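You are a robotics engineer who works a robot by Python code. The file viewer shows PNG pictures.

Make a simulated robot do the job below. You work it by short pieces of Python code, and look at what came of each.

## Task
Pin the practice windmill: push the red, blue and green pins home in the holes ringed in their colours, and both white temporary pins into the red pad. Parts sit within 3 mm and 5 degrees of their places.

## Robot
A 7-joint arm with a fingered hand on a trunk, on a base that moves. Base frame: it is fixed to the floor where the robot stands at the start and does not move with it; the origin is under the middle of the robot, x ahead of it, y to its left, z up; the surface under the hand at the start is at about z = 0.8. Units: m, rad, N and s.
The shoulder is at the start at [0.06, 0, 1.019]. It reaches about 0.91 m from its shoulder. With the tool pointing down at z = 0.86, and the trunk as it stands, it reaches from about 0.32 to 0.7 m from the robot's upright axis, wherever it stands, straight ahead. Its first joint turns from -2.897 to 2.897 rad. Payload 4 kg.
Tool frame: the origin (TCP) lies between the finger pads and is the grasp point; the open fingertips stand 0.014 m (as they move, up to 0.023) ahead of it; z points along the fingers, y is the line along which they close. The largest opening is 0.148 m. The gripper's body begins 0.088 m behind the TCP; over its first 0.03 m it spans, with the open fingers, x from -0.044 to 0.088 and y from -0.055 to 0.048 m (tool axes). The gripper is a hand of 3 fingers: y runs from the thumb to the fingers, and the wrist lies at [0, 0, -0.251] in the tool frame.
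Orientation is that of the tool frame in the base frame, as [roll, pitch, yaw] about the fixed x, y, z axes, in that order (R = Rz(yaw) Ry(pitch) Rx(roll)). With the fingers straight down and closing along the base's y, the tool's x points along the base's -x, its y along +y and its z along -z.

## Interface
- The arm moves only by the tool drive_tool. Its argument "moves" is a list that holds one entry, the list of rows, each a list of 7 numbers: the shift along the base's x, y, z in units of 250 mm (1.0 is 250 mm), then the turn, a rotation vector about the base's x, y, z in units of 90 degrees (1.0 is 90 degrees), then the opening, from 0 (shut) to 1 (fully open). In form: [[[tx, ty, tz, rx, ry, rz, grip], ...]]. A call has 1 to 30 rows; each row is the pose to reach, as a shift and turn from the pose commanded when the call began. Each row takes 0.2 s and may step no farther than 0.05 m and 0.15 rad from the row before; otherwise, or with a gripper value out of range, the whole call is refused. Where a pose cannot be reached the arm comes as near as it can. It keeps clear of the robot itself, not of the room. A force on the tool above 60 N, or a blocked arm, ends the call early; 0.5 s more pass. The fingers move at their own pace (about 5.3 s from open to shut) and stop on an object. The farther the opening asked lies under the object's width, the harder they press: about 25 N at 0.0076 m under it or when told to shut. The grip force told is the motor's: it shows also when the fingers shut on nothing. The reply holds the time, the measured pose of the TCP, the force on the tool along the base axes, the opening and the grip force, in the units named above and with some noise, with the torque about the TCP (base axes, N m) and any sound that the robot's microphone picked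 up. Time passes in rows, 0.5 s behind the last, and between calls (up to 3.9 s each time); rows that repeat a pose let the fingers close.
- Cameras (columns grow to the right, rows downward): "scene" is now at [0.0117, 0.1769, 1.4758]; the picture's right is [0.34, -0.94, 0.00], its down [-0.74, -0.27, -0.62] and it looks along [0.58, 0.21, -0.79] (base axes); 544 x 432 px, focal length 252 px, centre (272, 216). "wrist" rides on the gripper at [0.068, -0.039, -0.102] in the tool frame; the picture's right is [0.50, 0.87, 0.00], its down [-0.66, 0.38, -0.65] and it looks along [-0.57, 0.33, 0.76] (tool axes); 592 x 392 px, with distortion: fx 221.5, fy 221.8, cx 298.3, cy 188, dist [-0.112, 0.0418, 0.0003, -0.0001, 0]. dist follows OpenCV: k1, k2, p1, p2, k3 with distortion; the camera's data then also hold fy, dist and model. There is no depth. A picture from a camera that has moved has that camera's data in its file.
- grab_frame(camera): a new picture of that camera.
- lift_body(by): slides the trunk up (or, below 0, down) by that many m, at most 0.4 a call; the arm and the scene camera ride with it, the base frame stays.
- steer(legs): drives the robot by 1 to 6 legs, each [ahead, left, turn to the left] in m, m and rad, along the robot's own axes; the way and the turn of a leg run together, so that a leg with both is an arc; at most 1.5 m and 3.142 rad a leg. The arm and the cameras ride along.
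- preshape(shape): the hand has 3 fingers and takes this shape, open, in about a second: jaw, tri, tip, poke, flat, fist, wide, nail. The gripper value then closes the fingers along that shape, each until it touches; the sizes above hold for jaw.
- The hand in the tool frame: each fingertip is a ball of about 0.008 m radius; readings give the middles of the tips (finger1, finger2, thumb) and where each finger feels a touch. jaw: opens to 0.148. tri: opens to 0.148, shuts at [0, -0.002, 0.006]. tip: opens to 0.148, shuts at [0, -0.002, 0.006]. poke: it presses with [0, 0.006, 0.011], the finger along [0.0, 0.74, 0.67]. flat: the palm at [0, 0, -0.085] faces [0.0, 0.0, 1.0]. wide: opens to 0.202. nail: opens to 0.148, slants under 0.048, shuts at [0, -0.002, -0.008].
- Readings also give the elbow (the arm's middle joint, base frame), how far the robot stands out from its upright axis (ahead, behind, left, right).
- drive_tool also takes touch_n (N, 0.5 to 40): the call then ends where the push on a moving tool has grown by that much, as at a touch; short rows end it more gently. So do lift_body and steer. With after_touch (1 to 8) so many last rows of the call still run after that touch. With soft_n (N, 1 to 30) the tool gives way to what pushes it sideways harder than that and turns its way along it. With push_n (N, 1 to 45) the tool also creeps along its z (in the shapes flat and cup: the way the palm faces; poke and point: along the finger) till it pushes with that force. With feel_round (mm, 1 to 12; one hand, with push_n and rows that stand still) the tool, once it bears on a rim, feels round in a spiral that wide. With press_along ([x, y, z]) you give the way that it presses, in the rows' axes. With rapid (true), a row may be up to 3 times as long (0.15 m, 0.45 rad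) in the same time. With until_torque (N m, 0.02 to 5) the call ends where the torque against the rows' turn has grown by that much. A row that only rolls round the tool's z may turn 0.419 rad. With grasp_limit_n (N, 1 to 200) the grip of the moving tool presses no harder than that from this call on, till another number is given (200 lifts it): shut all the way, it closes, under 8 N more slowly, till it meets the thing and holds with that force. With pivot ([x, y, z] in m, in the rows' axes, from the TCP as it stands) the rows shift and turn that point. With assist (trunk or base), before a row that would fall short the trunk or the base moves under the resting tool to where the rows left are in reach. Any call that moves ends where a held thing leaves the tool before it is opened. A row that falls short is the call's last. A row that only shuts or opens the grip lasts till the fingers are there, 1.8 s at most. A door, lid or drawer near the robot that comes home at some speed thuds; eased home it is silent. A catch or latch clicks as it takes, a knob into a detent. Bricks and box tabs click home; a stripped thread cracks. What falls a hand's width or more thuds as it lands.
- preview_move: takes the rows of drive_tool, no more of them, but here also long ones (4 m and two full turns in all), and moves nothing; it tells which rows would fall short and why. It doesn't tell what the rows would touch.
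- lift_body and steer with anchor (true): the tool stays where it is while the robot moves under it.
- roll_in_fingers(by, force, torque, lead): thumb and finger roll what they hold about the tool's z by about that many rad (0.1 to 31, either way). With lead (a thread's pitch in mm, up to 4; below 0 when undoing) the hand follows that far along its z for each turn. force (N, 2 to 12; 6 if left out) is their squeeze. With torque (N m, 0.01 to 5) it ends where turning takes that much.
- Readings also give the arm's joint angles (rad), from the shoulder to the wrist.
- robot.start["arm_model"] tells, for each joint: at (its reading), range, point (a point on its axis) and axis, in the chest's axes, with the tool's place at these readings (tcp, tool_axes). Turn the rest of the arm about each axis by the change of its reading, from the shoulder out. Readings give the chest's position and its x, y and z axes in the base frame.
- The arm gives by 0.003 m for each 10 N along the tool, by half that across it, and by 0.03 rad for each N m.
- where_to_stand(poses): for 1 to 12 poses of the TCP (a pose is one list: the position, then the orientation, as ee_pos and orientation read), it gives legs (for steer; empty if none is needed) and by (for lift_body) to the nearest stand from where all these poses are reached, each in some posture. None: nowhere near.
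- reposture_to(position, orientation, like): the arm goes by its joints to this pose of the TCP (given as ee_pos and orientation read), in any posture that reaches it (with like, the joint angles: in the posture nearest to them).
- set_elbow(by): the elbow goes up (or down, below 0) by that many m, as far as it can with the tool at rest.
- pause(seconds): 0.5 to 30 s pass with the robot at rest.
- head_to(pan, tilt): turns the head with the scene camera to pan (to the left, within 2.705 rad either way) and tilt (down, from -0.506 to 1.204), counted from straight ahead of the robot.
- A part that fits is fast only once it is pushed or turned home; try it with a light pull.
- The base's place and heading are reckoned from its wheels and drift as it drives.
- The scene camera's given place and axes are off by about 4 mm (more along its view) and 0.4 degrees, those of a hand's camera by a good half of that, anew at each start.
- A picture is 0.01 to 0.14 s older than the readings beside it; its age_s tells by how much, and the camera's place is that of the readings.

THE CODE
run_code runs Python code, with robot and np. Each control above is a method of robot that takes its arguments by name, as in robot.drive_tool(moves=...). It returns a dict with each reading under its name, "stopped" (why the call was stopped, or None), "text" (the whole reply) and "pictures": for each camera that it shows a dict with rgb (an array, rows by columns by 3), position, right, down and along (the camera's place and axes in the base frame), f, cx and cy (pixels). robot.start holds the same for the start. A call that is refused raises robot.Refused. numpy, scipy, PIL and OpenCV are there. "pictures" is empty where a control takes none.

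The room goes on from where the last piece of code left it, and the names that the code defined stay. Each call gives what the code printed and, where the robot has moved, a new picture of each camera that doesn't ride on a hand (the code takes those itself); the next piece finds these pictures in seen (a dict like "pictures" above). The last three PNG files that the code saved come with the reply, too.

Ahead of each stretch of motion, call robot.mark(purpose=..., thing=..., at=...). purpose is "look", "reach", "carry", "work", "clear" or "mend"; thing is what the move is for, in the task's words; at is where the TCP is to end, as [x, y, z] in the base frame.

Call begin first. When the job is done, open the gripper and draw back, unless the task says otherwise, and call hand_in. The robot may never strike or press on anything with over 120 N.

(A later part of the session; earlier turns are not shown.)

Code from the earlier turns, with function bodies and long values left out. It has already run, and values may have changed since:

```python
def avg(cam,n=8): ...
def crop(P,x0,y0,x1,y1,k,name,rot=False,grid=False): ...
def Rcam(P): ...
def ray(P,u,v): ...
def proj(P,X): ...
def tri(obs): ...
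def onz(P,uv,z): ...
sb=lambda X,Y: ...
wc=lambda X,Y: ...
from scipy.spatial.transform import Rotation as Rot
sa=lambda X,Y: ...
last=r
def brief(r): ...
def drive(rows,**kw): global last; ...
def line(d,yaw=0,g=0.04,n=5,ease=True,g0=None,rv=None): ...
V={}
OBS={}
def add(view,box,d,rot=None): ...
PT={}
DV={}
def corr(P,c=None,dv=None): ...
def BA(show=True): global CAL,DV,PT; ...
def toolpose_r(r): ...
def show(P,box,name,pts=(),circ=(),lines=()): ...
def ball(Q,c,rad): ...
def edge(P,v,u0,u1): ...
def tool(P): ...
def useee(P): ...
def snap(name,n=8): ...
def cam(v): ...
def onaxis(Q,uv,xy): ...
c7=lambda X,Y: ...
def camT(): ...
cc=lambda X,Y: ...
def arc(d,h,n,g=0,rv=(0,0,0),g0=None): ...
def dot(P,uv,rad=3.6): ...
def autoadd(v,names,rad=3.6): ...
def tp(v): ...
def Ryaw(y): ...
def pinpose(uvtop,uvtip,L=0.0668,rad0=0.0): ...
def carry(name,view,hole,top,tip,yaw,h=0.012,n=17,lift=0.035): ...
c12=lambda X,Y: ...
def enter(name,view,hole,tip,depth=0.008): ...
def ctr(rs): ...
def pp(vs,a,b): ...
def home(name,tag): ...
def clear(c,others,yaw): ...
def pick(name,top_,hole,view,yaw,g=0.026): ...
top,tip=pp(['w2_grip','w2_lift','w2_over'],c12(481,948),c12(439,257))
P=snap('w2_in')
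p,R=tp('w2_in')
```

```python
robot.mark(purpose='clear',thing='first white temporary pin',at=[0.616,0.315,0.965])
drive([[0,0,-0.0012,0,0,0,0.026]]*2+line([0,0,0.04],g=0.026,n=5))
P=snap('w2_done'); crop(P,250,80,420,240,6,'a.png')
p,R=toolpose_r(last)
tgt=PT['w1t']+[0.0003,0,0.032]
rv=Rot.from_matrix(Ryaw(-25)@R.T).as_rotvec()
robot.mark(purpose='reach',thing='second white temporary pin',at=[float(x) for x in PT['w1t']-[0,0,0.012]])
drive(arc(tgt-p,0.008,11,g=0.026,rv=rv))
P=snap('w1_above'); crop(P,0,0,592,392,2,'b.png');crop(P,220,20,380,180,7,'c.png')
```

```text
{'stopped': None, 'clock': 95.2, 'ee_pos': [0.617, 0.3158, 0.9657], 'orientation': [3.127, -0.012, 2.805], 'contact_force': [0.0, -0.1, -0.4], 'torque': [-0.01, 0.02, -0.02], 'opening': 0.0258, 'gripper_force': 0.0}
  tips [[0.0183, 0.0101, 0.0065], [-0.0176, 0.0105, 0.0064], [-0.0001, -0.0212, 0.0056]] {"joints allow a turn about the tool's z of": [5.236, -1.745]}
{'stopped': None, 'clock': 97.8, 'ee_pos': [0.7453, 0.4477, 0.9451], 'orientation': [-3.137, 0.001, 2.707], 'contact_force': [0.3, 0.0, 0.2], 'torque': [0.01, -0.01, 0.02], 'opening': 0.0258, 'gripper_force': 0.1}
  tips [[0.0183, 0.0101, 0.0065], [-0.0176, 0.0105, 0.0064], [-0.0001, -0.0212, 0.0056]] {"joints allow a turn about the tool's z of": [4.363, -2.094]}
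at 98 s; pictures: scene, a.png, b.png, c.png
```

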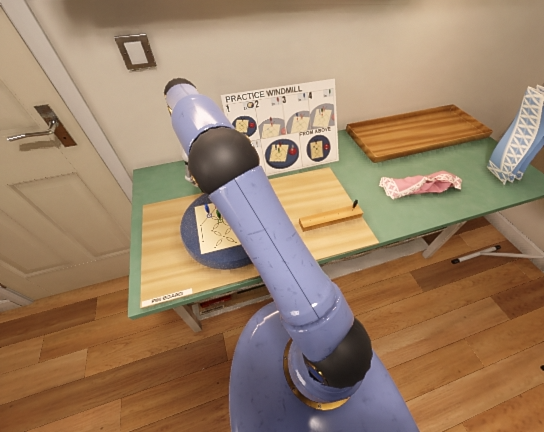

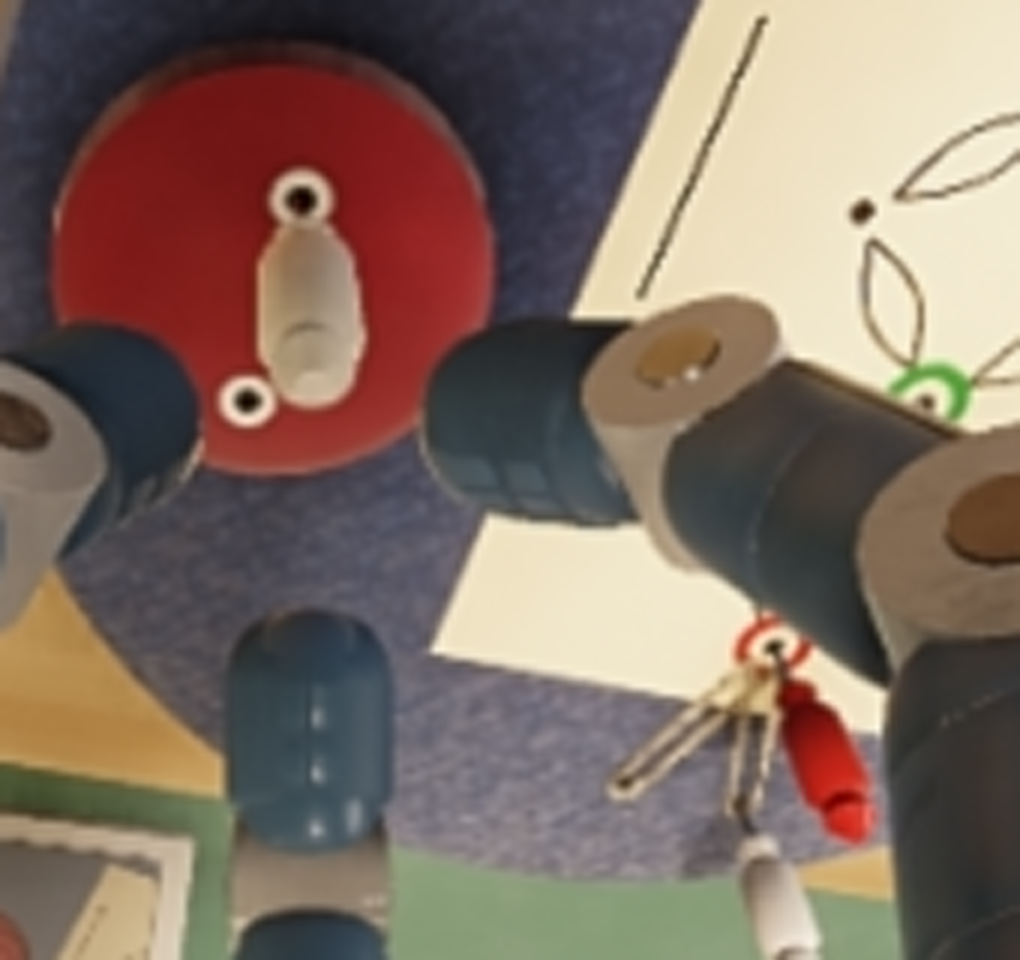

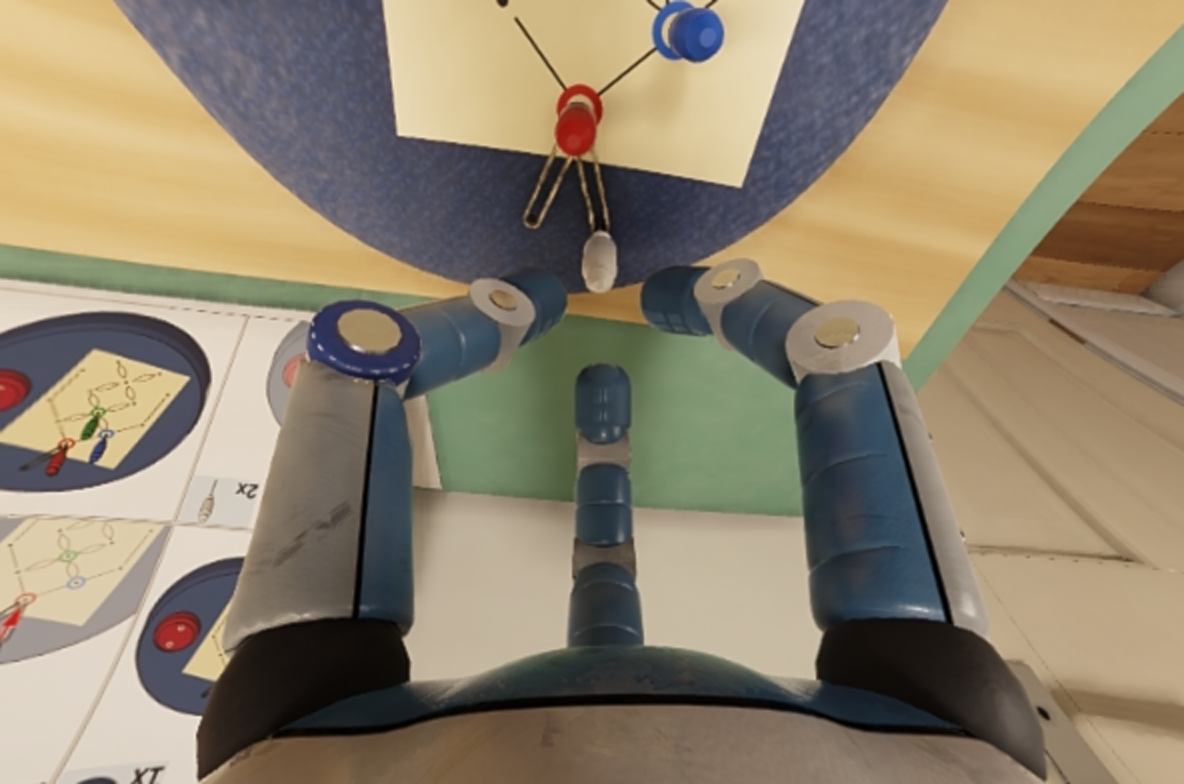

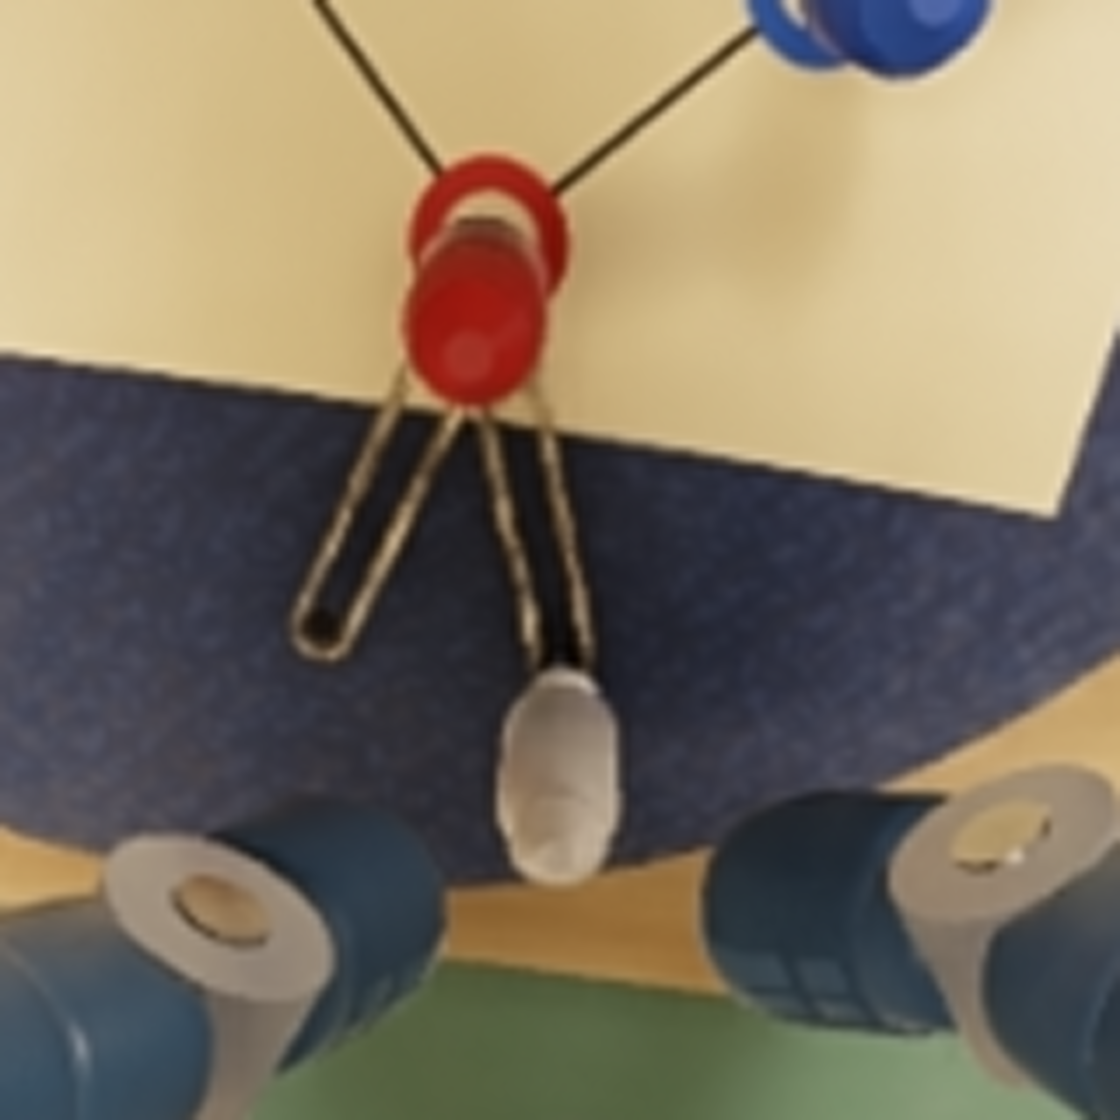

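```python
add('w2_done',(250,80,6),{'pad2':(301,199),'pad1':(247,400),'Rt2':(856,832),'W2t2':(311,389)})
autoadd('w2_done',['d2','d4','d5','d6','d7','d8'],4.6)
add('w1_above',(220,20,7),{'Rt2':(466,356),'w1t':(556,864),'w2h':(323,627),'w1h':(560,655),'c1':(1058,519),'Bt2':(932,2)})
add('w1_above',(0,0,2),{'c2':(398,135)})
BA(show=['w1h','w1t','pad1','Bt2','Rt2','ringB','ringR'])
ok=pick('second white temporary pin',PT['w1t'],PT['w1h'],'w1_above',-25)
P=snap('w1_grip'); crop(P,230,80,370,240,7,'a.png')
if ok:
    robot.mark(purpose='work',thing='second white temporary pin (pull out)',at=[0.746,0.446,0.945])
    drive([[0,0,z,0,0,0,0] for z in [0.002,0.005,0.009,0.014,0.02,0.028,0.036,0.042]])
    P=snap('w1_lift'); crop(P,230,80,370,240,7,'b.png')
```

```text
d2 [393.4 114.2] [-0.15  0.66]; d4 [435.8  93.2] [-0.24  0.86]; d5 [427.3  49. ] [-0.2   0.85]; d6 [483.2  69.6] [-0.22  0.95]; d7 [380.   74.8] [-0.16  0.74]; d8 [484.2 109.5] [-0.2   0.91]; 
CAL [-0.0014  0.0033  0.0008 -0.0036 -0.0021  0.0028] sd [0.0001 0.0013 0.0014 0.0007 0.0006 0.0006] rms 0.1566331534854561
big {('b_above', 'Gt'): array([-0.4114,  0.7318]), ('w2_above', 'ringB'): array([ 0.4742, -0.5639])}
Bt2 [0.6726 0.4663 0.9169] [0.0002 0.0004 0.0021]
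Rt2 [0.7002 0.4347 0.9151] [0.0002 0.0001 0.0019]
pad1 [0.6496 0.3148 0.8846] [0.0002 0.0002 0.0019]
ringB [0.6724 0.4666 0.8626] [0.0002 0.0002 0.0019]
ringR [0.7002 0.4347 0.8626] [0.0002 0.0002 0.0019]
w1h [0.746  0.4468 0.863 ] [0.0004 0.0002 0.0019]
w1t [0.7458 0.4461 0.915 ] [0.0003 0.0002 0.0019]
{'stopped': None, 'clock': 99.6, 'ee_pos': [0.7471, 0.4461, 0.9031], 'orientation': [-3.139, 0.001, 2.707], 'contact_force': [-0.4, -0.1, 0.1], 'torque': [0.01, -0.04, 0.03], 'opening': 0.0258, 'gripper_force': 0.0}
  tips [[0.0183, 0.0101, 0.0065], [-0.0176, 0.0105, 0.0064], [-0.0001, -0.0212, 0.0056]] {"joints allow a turn about the tool's z of": [4.538, -2.443]}
err [-0.0012  0.0002 -0.0001]
{'stopped': None, 'clock': 101.6, 'ee_pos': [0.7471, 0.4462, 0.9028], 'orientation': [-3.139, 0.001, 2.707], 'contact_force': [-0.5, 0.3, 0.4], 'torque': [0.0, 0.07, 0.02], 'opening': 0.0087, 'gripper_force': 15.0}
  tips [[0.01, 0.0064, 0.0047], [-0.0109, 0.0065, 0.0053], [-0.0003, -0.0103, 0.005]] {'mean force': [-0.46, 0.27, -0.46], 'touch': [[0.0058, 0.0036, 0.0047], [-0.0062, 0.0034, 0.0048], [0.0003, -0.0054, 0.005]], "joints allow a turn about the tool's z of": [4.538, -2.443]}
{'stopped': None, 'clock': 103.6, 'ee_pos': [0.7465, 0.4462, 0.9451], 'orientation': [-3.139, 0.003, 2.707], 'contact_force': [-0.7, -1.1, -0.3], 'torque': [0.0, -0.01, -0.02], 'opening': 0.0088, 'gripper_force': 15.0}
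  tips [[0.01, 0.0064, 0.0047], [-0.0109, 0.0065, 0.0053], [-0.0003, -0.0103, 0.005]] {'touch': [[0.0063, 0.0039, 0.0046], [-0.006, 0.0034, 0.0056], [0.001, -0.005, 0.0048]], "joints allow a turn about the tool's z of": [4.363, -2.094]}
at 104 s; pictures: scene, a.png, b.png
```

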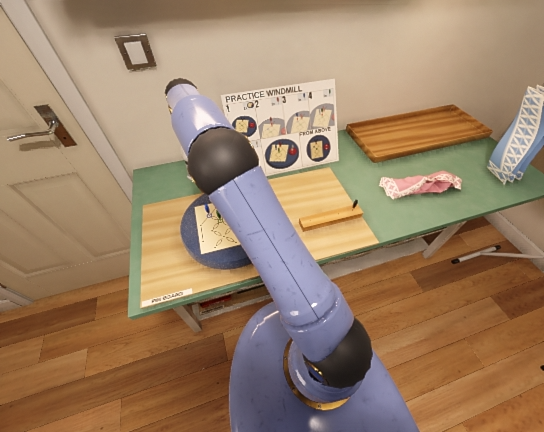

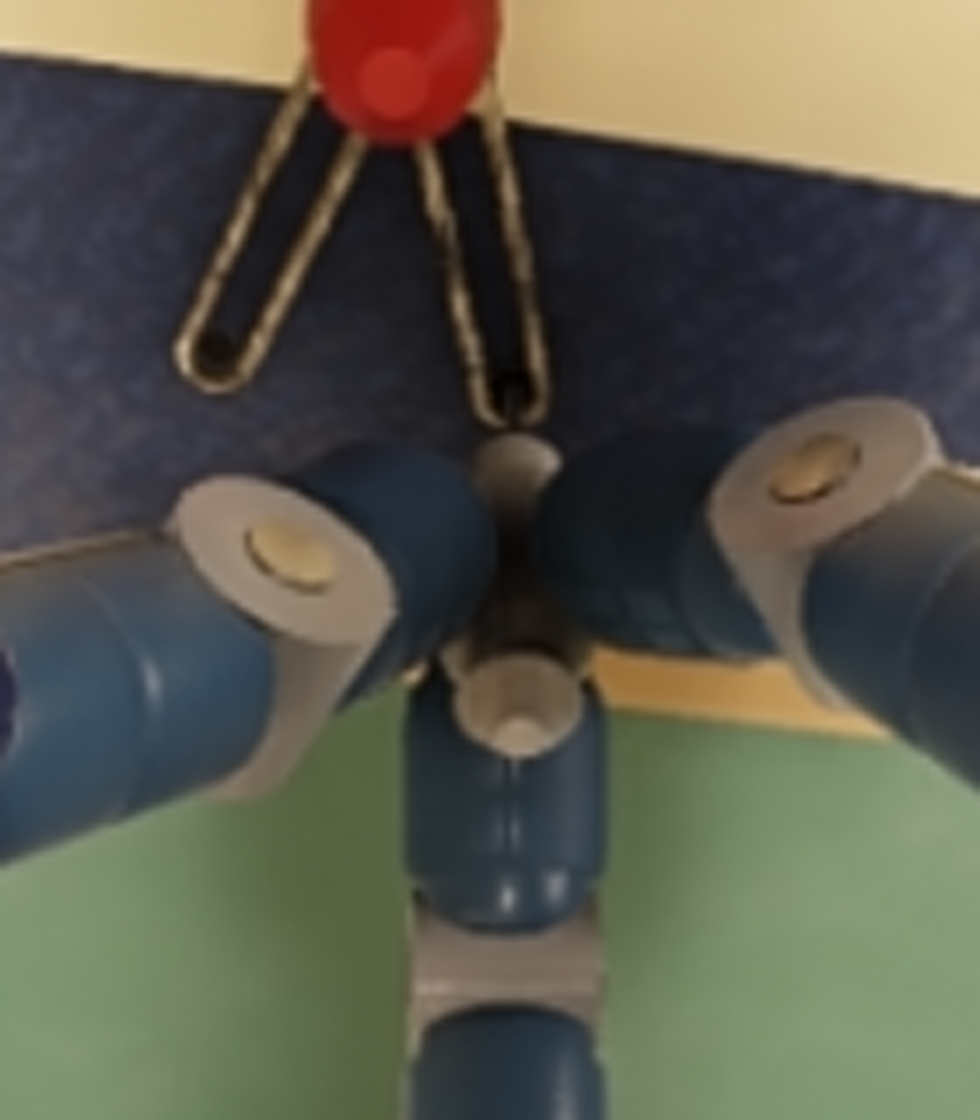

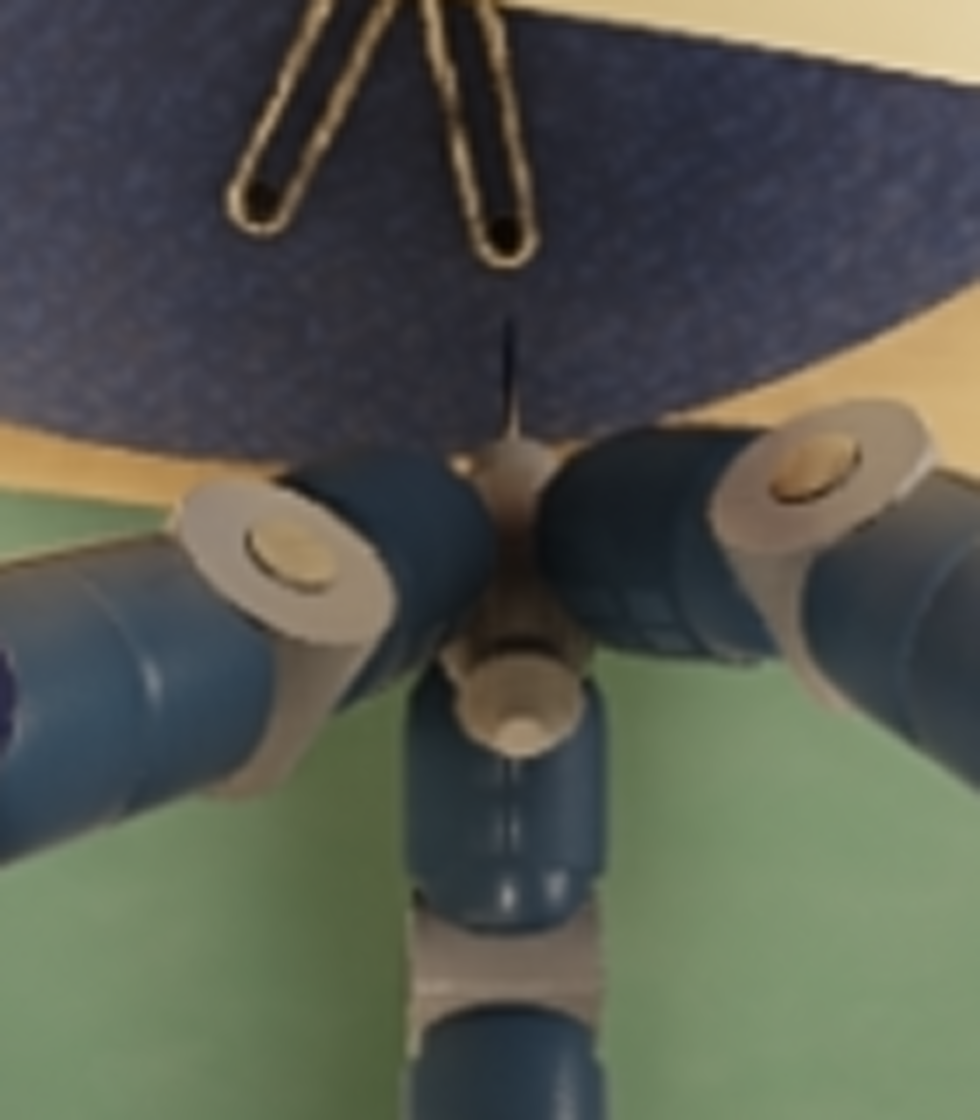

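```python
top,tip=pp(['w1_grip','w1_lift'],cc(520,736),cc(510,320))
carry('second white temporary pin','w1_lift',PT['pad1'],top,tip,-25,h=0.009,n=11,lift=0.02)
P=snap('w1_over'); crop(P,265,105,335,195,12,'a.png'); crop(P,0,0,592,392,2,'b.png')
```

```text
[0.     0.0013] [-0.0004  0.0017 -0.0131] [0.0014 0.001  0.0554]
rv [ 0.003  -0.0263 -0.0017] tgt [0.6489 0.3134 0.949 ]
{'stopped': None, 'clock': 106.2, 'ee_pos': [0.6494, 0.3123, 0.9493], 'orientation': [3.124, 0.024, 2.707], 'contact_force': [-0.1, 0.2, 0.3], 'torque': [-0.01, 0.05, -0.02], 'opening': 0.0088, 'gripper_force': 15.0}
  tips [[0.01, 0.0064, 0.0047], [-0.0109, 0.0065, 0.0053], [-0.0003, -0.0103, 0.005]] {'touch': [[0.0057, 0.0037, 0.005], [-0.0057, 0.0037, 0.0049], [0.0, -0.0044, 0.0046]], "joints allow a turn about the tool's z of": [5.061, -1.745]}
at 106 s; pictures: scene, a.png, b.png
```

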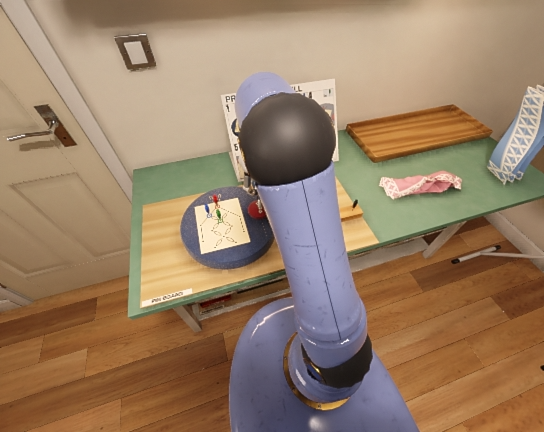

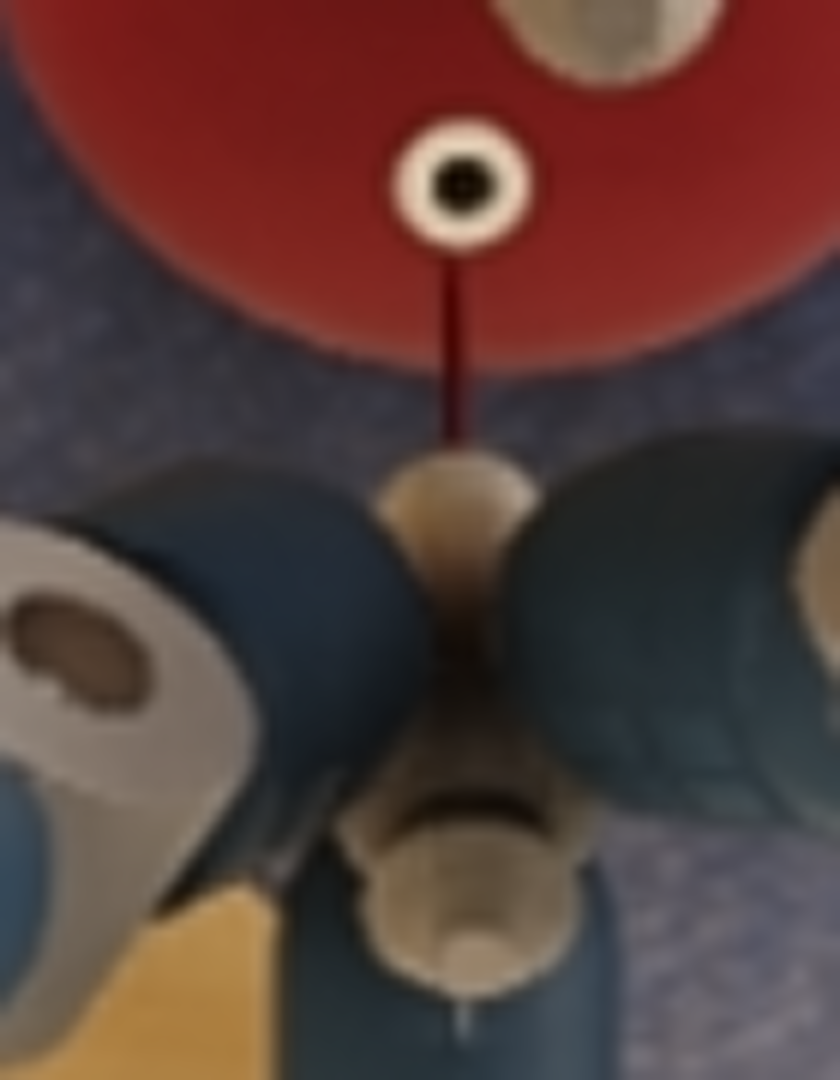

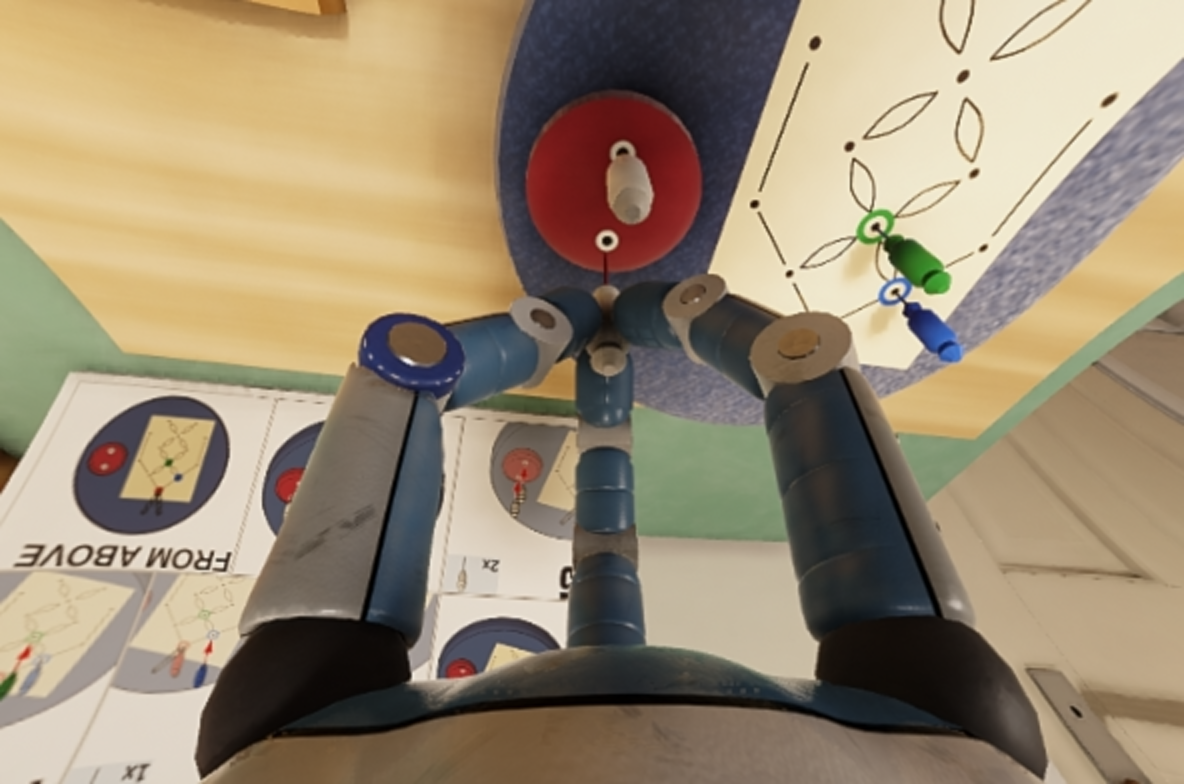

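```python
autoadd('w1_over',['d1','d2','d4','d7','d8','d9','d10'],4.8);add('w1_over',(265,105,12),{'pad1':(463,185)})
BA(show=['pad1']);print(DV['w1_over'])
top,tip=pp(['w1_grip','w1_lift','w1_over'],c12(473,962),c12(452,253))
enter('second white temporary pin into the red pad','w1_over',PT['pad1'],tip,depth=0.007)
P=snap('w1_in'); crop(P,265,105,335,195,12,'a.png');crop(V['w1_over'],415,95,495,190,12,'b.png')
autoadd('w1_in',['d1','d2','d4','d7','d8','d9','d10'],5);BA(show=['pad1'])
p,R=tp('w1_in');print(PT['pad1']-(p+R@tip))
```

```text
d1 [394.7 136.1] [-0.44  0.36]; d2 [424.8  72. ] [-0.53  0.83]; d4 [481.8  36.7] [-0.71  0.94]; d7 [407.4  20.1] [-0.38  1.08]; d8 [555.7  48.5] [-1.64  1.21]; d9 [492.  123.1] [-0.74  0.51]; d10 [377.3 101. ] [-0.5  0.6]; 
CAL [-0.0014  0.0035  0.0006 -0.0035 -0.002   0.0028] sd [0.0001 0.0012 0.0014 0.0007 0.0006 0.0006] rms 0.15488393777875098
big {('b_above', 'Gt'): array([-0.4085,  0.7319]), ('w2_above', 'ringB'): array([ 0.4699, -0.5608])}
pad1 [0.6496 0.3149 0.8849] [0.0002 0.0002 0.0019]
[-0.0005 -0.      0.0002  0.0004  0.0004  0.0006]
[0.     0.0014] [-0.0003  0.0018 -0.0134] [0.001  0.001  0.0551]
offset [-0.0003  0.0008 -0.0095]
{'stopped': None, 'clock': 108.1, 'ee_pos': [0.6479, 0.3144, 0.9326], 'orientation': [3.124, 0.024, 2.707], 'contact_force': [-0.5, -0.7, 0.9], 'torque': [-0.01, 0.02, -0.02], 'opening': 0.0087, 'gripper_force': 15.1}
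  tips [[0.01, 0.0064, 0.0047], [-0.011, 0.0069, 0.0046], [-0.0003, -0.0103, 0.005]] {'touch': [[0.0059, 0.0042, 0.0051], [-0.0064, 0.0046, 0.0052], [0.0002, -0.0041, 0.0051]], "joints allow a turn about the tool's z of": [5.061, -1.92]}
d1 [397.9 146.5] [ 0.72 -0.75]; d2 [431.  80.] [ 0.87 -0.9 ]; d4 [493.5  42.4] [ 1.   -1.02]; d7 [413.4  24.8] [ 1.11 -0.94]; d8 [575.2  53.8] [ 1.16 -1.07]; d9 [501.  132.8] [ 0.72 -0.76]; d10 [379.9 110.3] [ 1.04 -0.64]; 
CAL [-0.0014  0.0033  0.0009 -0.0035 -0.0019  0.0029] sd [0.0001 0.0012 0.0014 0.0007 0.0006 0.0006] rms 0.15371263744344094
big {('b_above', 'Gt'): array([-0.4063,  0.7343]), ('w2_above', 'ringB'): array([ 0.4681, -0.5604])}
pad1 [0.6497 0.3149 0.8846] [0.0002 0.0002 0.0018]
[ 0.0002 -0.0006  0.0067]
at 108 s; pictures: scene, a.png, b.png
```

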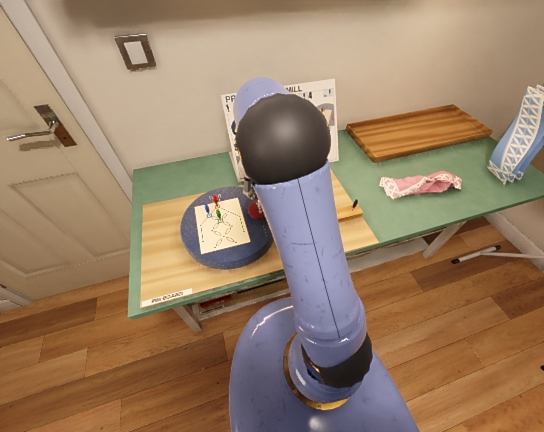

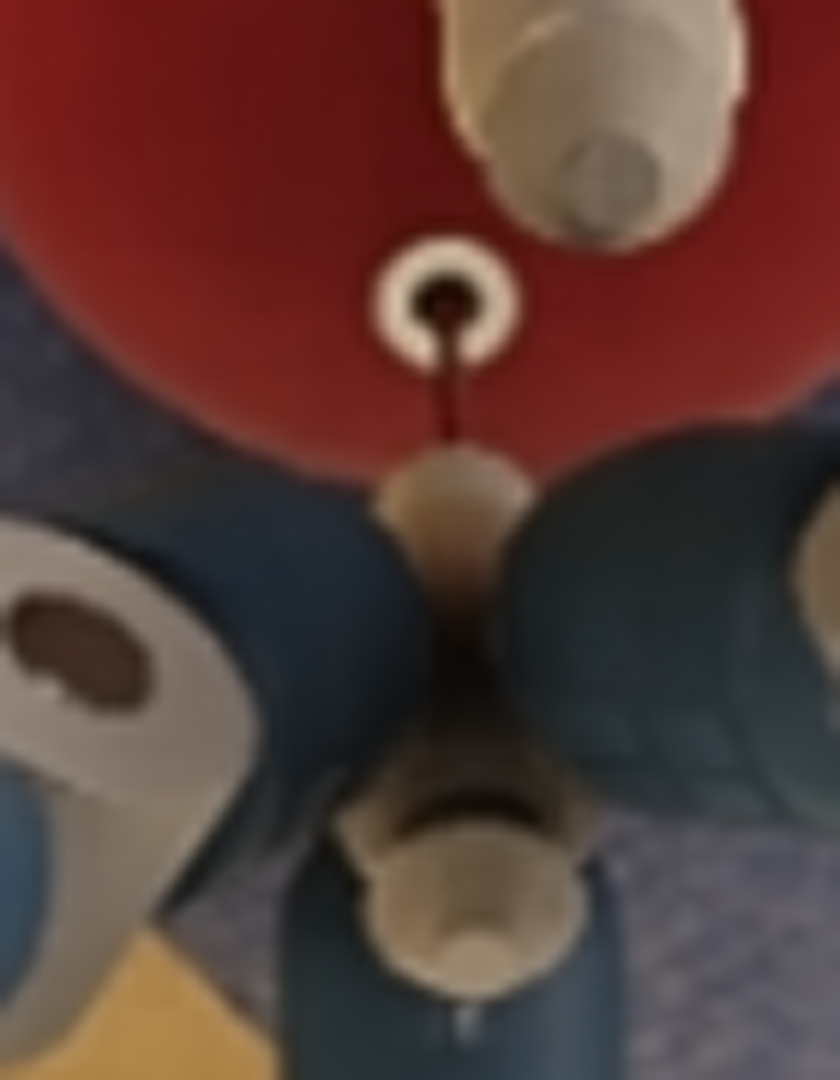

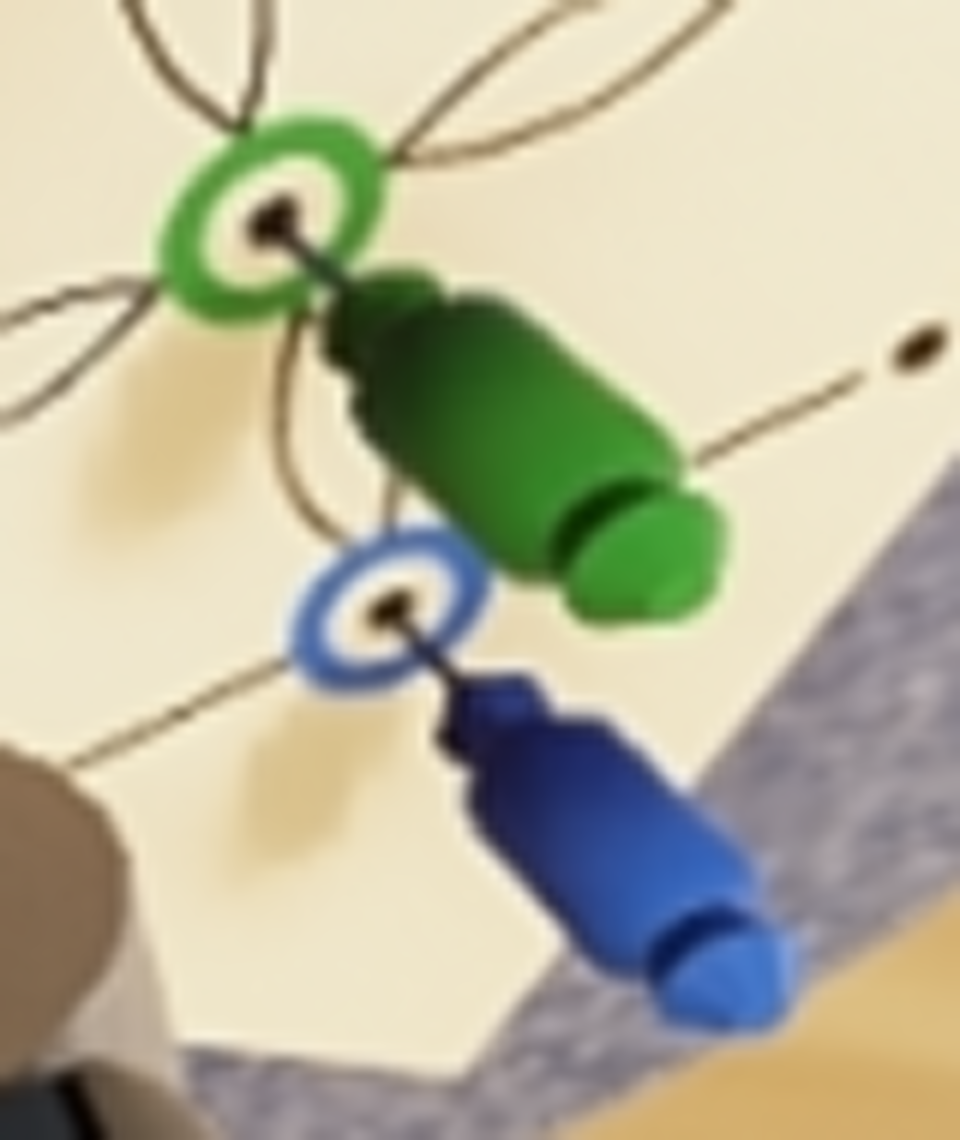

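```python
print(home('second white temporary pin','w1'))
add('w1_over',(415,95,12),{'Gt2':(674,601),'Bt2':(754,1016)})
add('w1_in',(265,105,12),{'W2t2':(611,184)})
add('b_done',(200,70,6),{'Bt2':(602,412)})
BA(show=[])
for t,h in [('Rt2','ringR'),('Bt2','ringB'),('Gt2','ringG'),('W2t2','pad2'),('w1t','w1h'),('Gt','Gh')]: print(t,PT[t]-PT[h])
```

```text
{'stopped': "stopped in row 8: the force on the tool changed by as much as was asked; the commanded pose now lies on the row's line, as far along as the tool got", 'clock': 110.2, 'ee_pos': [0.6477, 0.3134, 0.9229], 'orientation': [3.124, 0.024, 2.707], 'contact_force': [0.6, 0.2, 3.2], 'torque': [0.0, 0.02, 0.02], 'opening': 0.0087, 'gripper_force': 15.0}
  tips [[0.01, 0.0064, 0.0047], [-0.011, 0.0069, 0.0046], [-0.0003, -0.0103, 0.005]] {'touch': [[0.0058, 0.0043, 0.0057], [-0.0063, 0.0048, 0.005], [-0.0002, -0.0046, 0.0051]], "joints allow a turn about the tool's z of": [5.061, -1.92], 'heard': 'snap', 'stopped in row 8': "the force on the tool changed by as much as was asked; the commanded pose now lies on the row's line, as far along as the tool got"}
{'stopped': None, 'clock': 111.6, 'ee_pos': [0.6479, 0.3127, 0.9254], 'orientation': [3.124, 0.024, 2.707], 'contact_force': [0.6, -0.4, -1.4], 'torque': [-0.01, 0.01, 0.01], 'opening': 0.0087, 'gripper_force': 15.0}
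  tips [[0.01, 0.0064, 0.0047], [-0.011, 0.0069, 0.0046], [-0.0003, -0.0103, 0.005]] {'mean force': [0.2, -0.08, -1.81], 'touch': [[0.0062, 0.0033, 0.0048], [-0.0058, 0.0038, 0.0049], [0.0002, -0.005, 0.0062]], "joints allow a turn about the tool's z of": [5.061, -1.92]}
True
CAL [-0.0014  0.0033  0.0008 -0.0035 -0.0019  0.0029] sd [0.0001 0.0012 0.0014 0.0007 0.0006 0.0006] rms 0.15418029187884516
big {('b_above', 'Gt'): array([-0.411 ,  0.7343]), ('w2_above', 'ringB'): array([ 0.5349, -0.5741])}
Rt2 [ 0.0001 -0.      0.0524]
Bt2 [0.0002 0.0002 0.0528]
Gt2 [0.0005 0.0003 0.0529]
W2t2 [-0.0038 -0.001   0.0614]
w1t [-0.0002 -0.0006  0.052 ]
Gt [-0.001  -0.0006  0.0527]
at 112 s; pictures: scene, a.png, b.png
```

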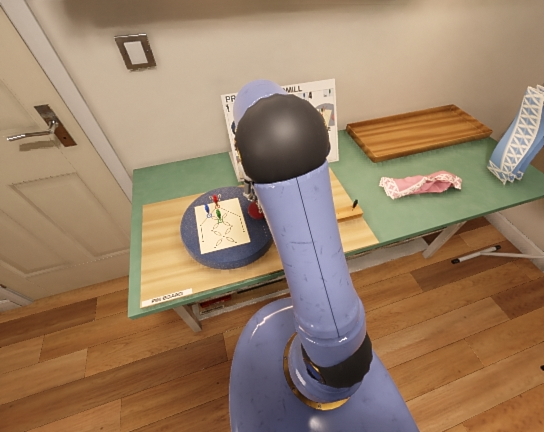

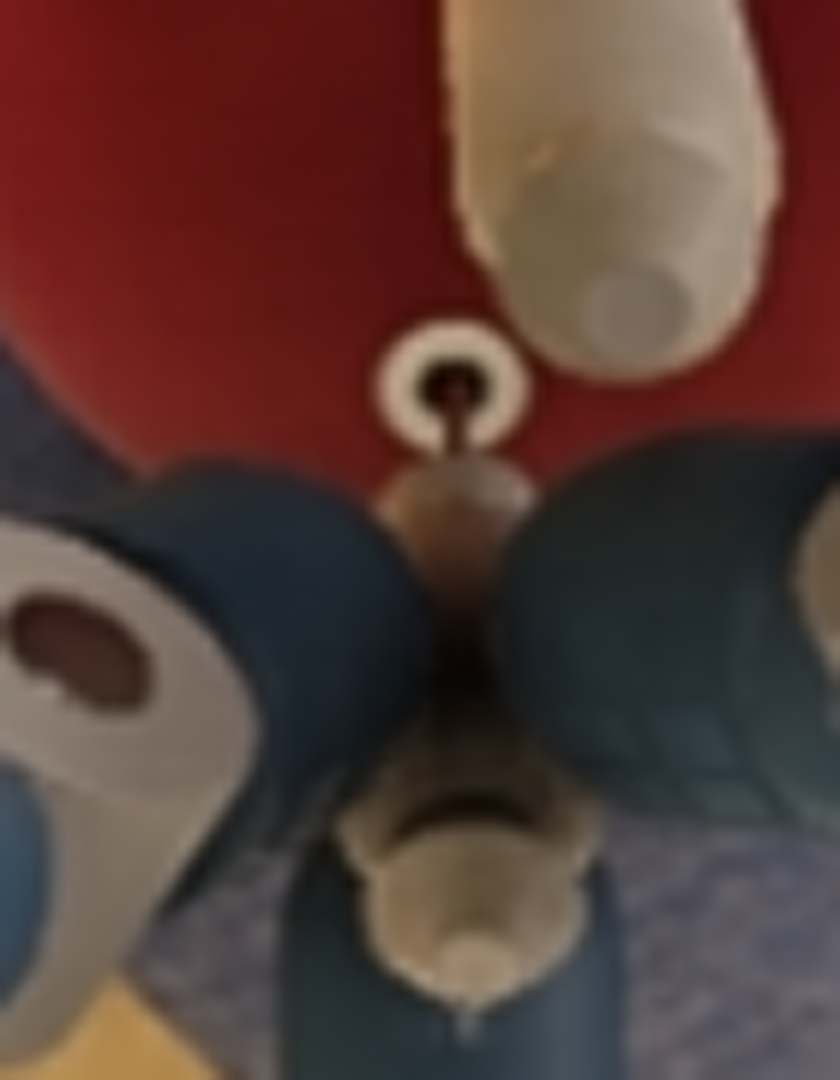

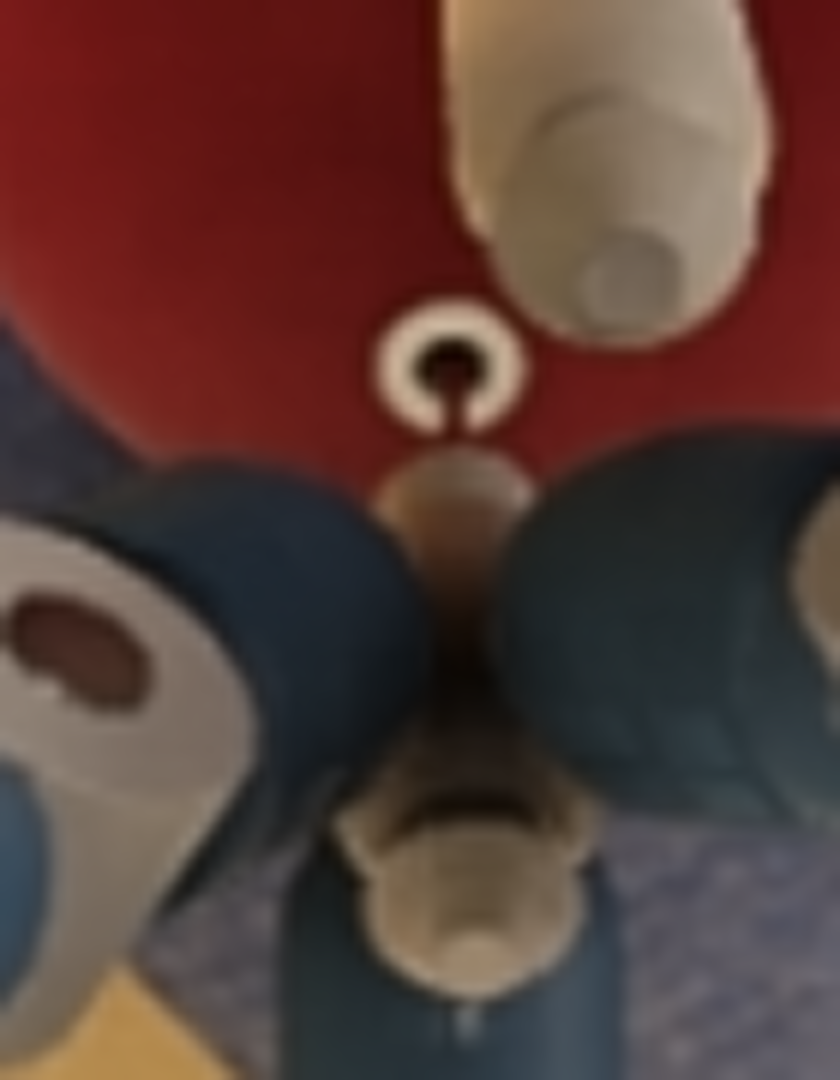

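```python
robot.mark(purpose='clear',thing='second white temporary pin',at=[0.53,0.335,1.035])
rows=[[0,0,-0.0012,0,0,0,0.026]]*2+[[0,0,z,0,0,0,0.026] for z in [0.005,0.016,0.03,0.045]]
for t in np.arange(1,11)/10:
    s=t*t*(3-2*t);rows.append([-0.118*s,0.022*s,0.045+0.065*np.sin(t*np.pi/2),0,0,0,0.026+0.06*t])
drive(rows)
P=snap('end'); crop(P,0,0,592,392,2,'a.png');crop(P,245,130,405,240,7,'b.png')
S3=avg('scene',8);crop(S3,170,160,380,280,6,'c.png')
```

```text
{'stopped': None, 'clock': 115.3, 'ee_pos': [0.5306, 0.3352, 1.0361], 'orientation': [3.125, 0.026, 2.706], 'contact_force': [0.0, -0.6, 0.0], 'torque': [0.01, -0.02, -0.02], 'opening': 0.0855, 'gripper_force': 0.1}
  tips [[0.0437, 0.0252, 0.0062], [-0.0426, 0.0261, 0.0063], [0.0006, -0.051, 0.0059]] {"joints allow a turn about the tool's z of": [4.014, -1.92]}
at 115 s; pictures: scene, a.png, b.png, c.png
```

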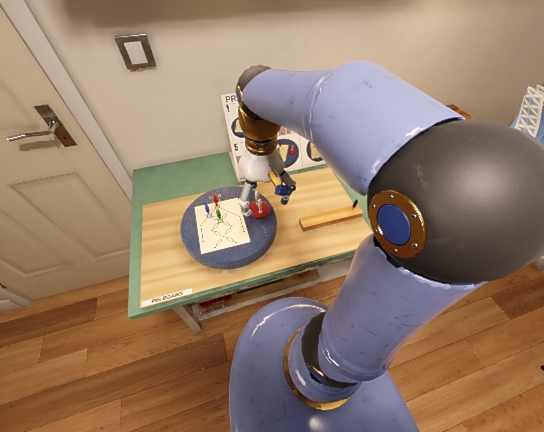

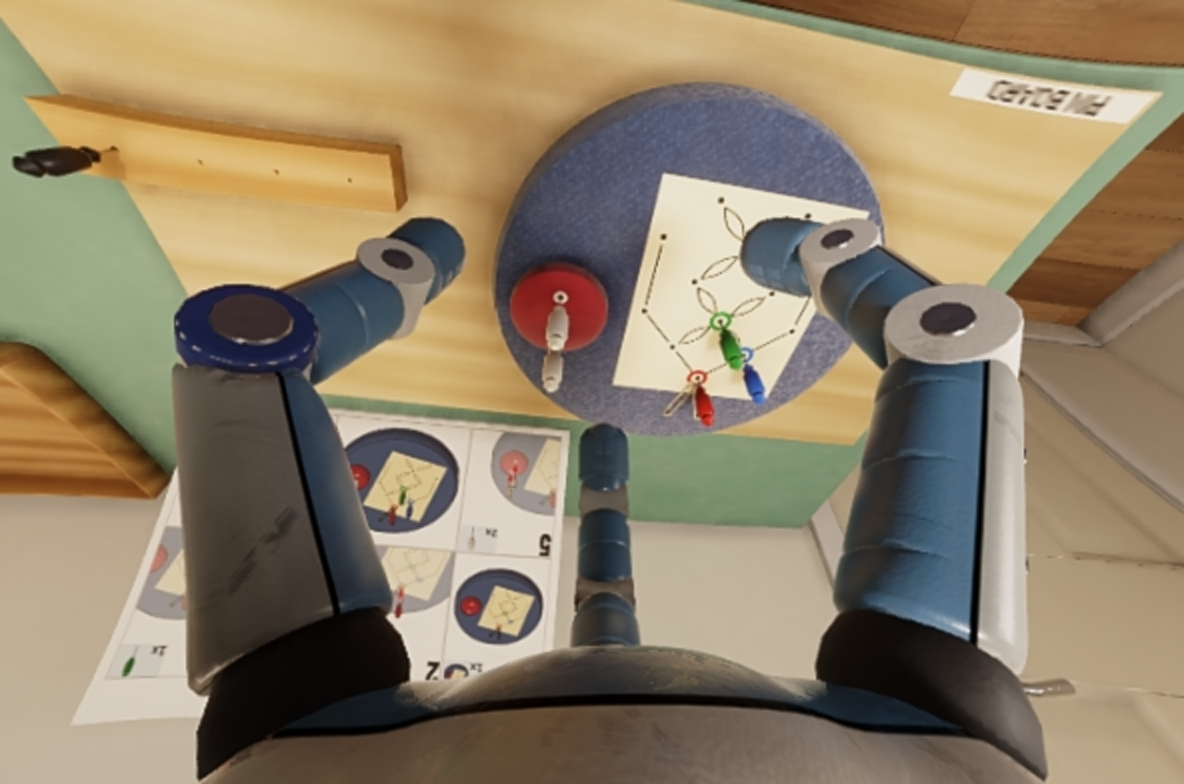

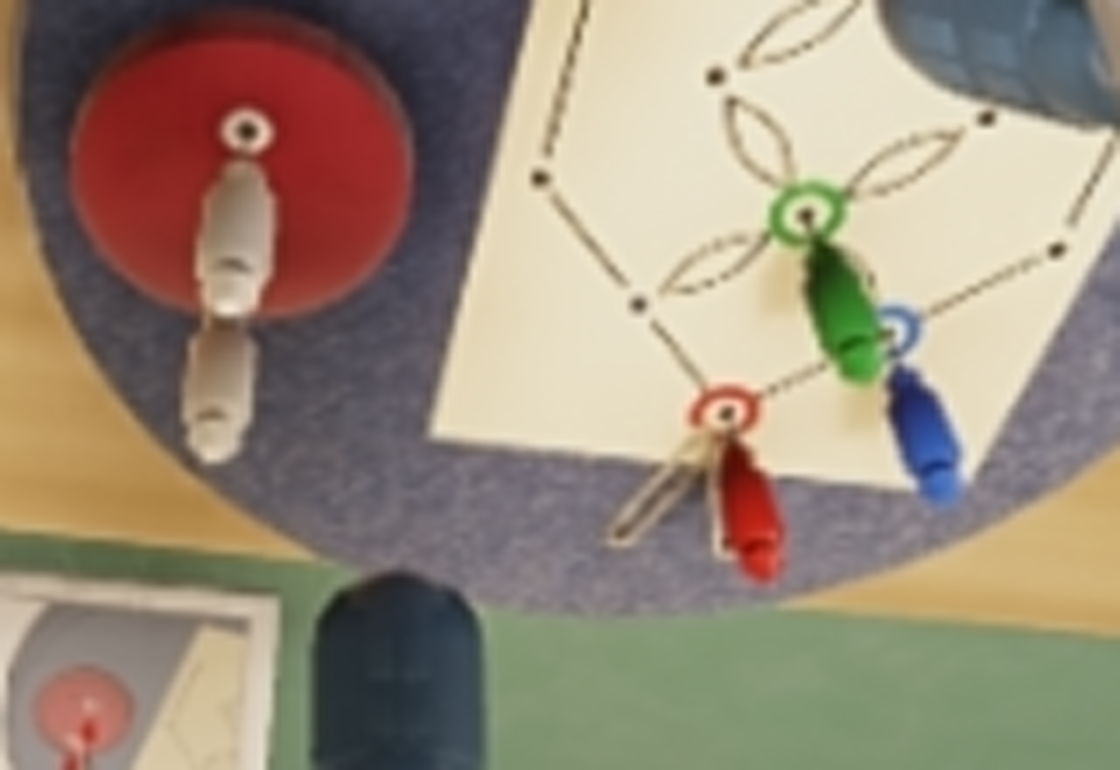

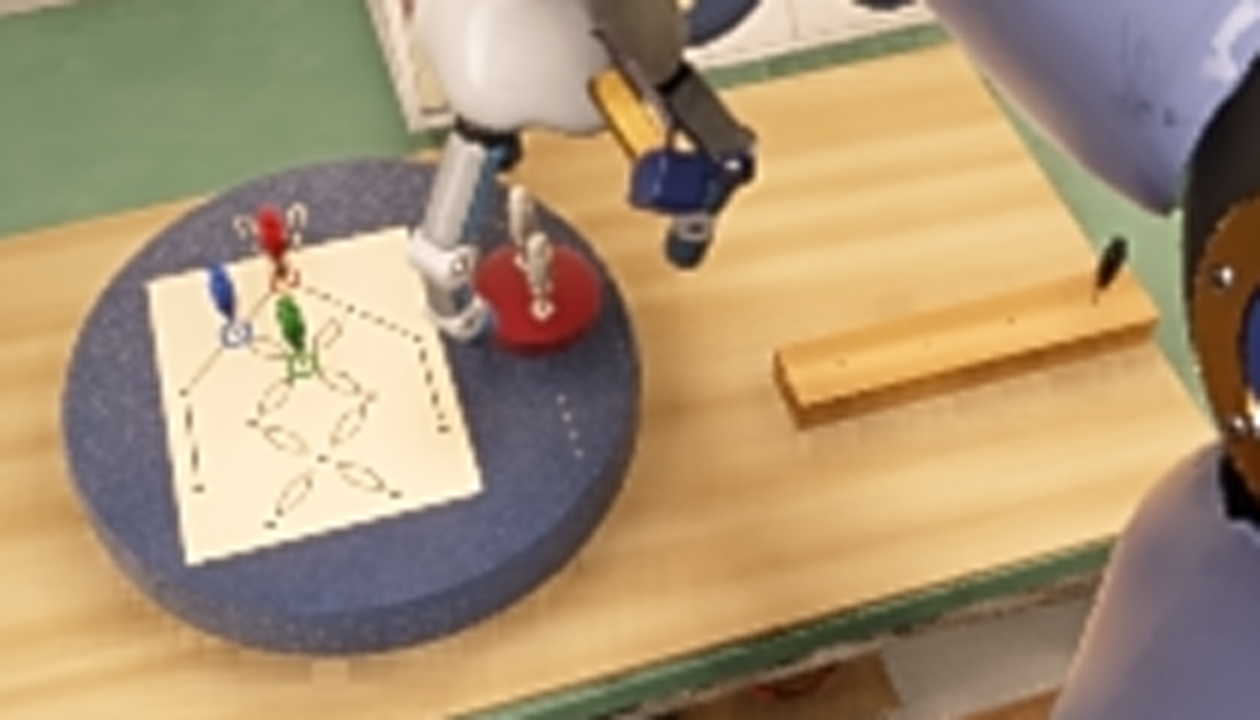

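```python
autoadd('end',['d1','d2','d3','d5','d7','d9','d10'],3.5)
add('end',(245,130,7),{'pad2':(247,131),'W2t2':(229,305),'Gt2':(865,375),'Bt2':(944,497),'Rt2':(765,574),'W1t2':(213,453)})
BA(show=[])
for t,h in [('Rt2','ringR'),('Bt2','ringB'),('Gt2','ringG'),('W2t2','pad2')]:
    d=PT[t]-PT[h];print(t,d,np.degrees(np.arctan2(np.hypot(*d[:2]),d[2])).round(1))
print('W1',onaxis(cam('end'),OBS['end','W1t2'],PT['pad1'])-PT['pad1'])
```

```text
d1 [336.4 172.9] [-0.47  0.56]; d2 [347.3 140.4] [-0.48 -0.03]; d3 [386.3 146.2] [ 0.31 -4.6 ]; d5 [360.7  99.7] [-0.6   0.07]; d7 [332.  117.9] [-0.72  0.13]; d9 [396.2 165. ] [-0.65  0.43]; d10 [322.2 155.1] [-0.57 -0.04]; 
CAL [-0.0015  0.0032  0.0009 -0.0034 -0.0016  0.003 ] sd [0.0001 0.0012 0.0014 0.0007 0.0006 0.0006] rms 0.24040169636974837
big {('b_above', 'Gt'): array([-0.4056,  0.7332]), ('end', 'd1'): array([-0.0047, -0.8748]), ('end', 'd3'): array([-0.828,  4.08 ]), ('end', 'd9'): array([ 0.1872, -0.8565]), ('w2_above', 'ringB'): array([ 0.5655, -0.5871])}
Rt2 [ 0.0001 -0.      0.0524] 0.1
Bt2 [0.0002 0.0001 0.053 ] 0.3
Gt2 [0.0005 0.0003 0.0529] 0.6
W2t2 [0.0002 0.     0.0534] 0.2
W1 [0.     0.0001 0.0539]
at 115 s; pictures: none, as the robot has not moved
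```

Request:
hand_in()

```text
Handed in.
```

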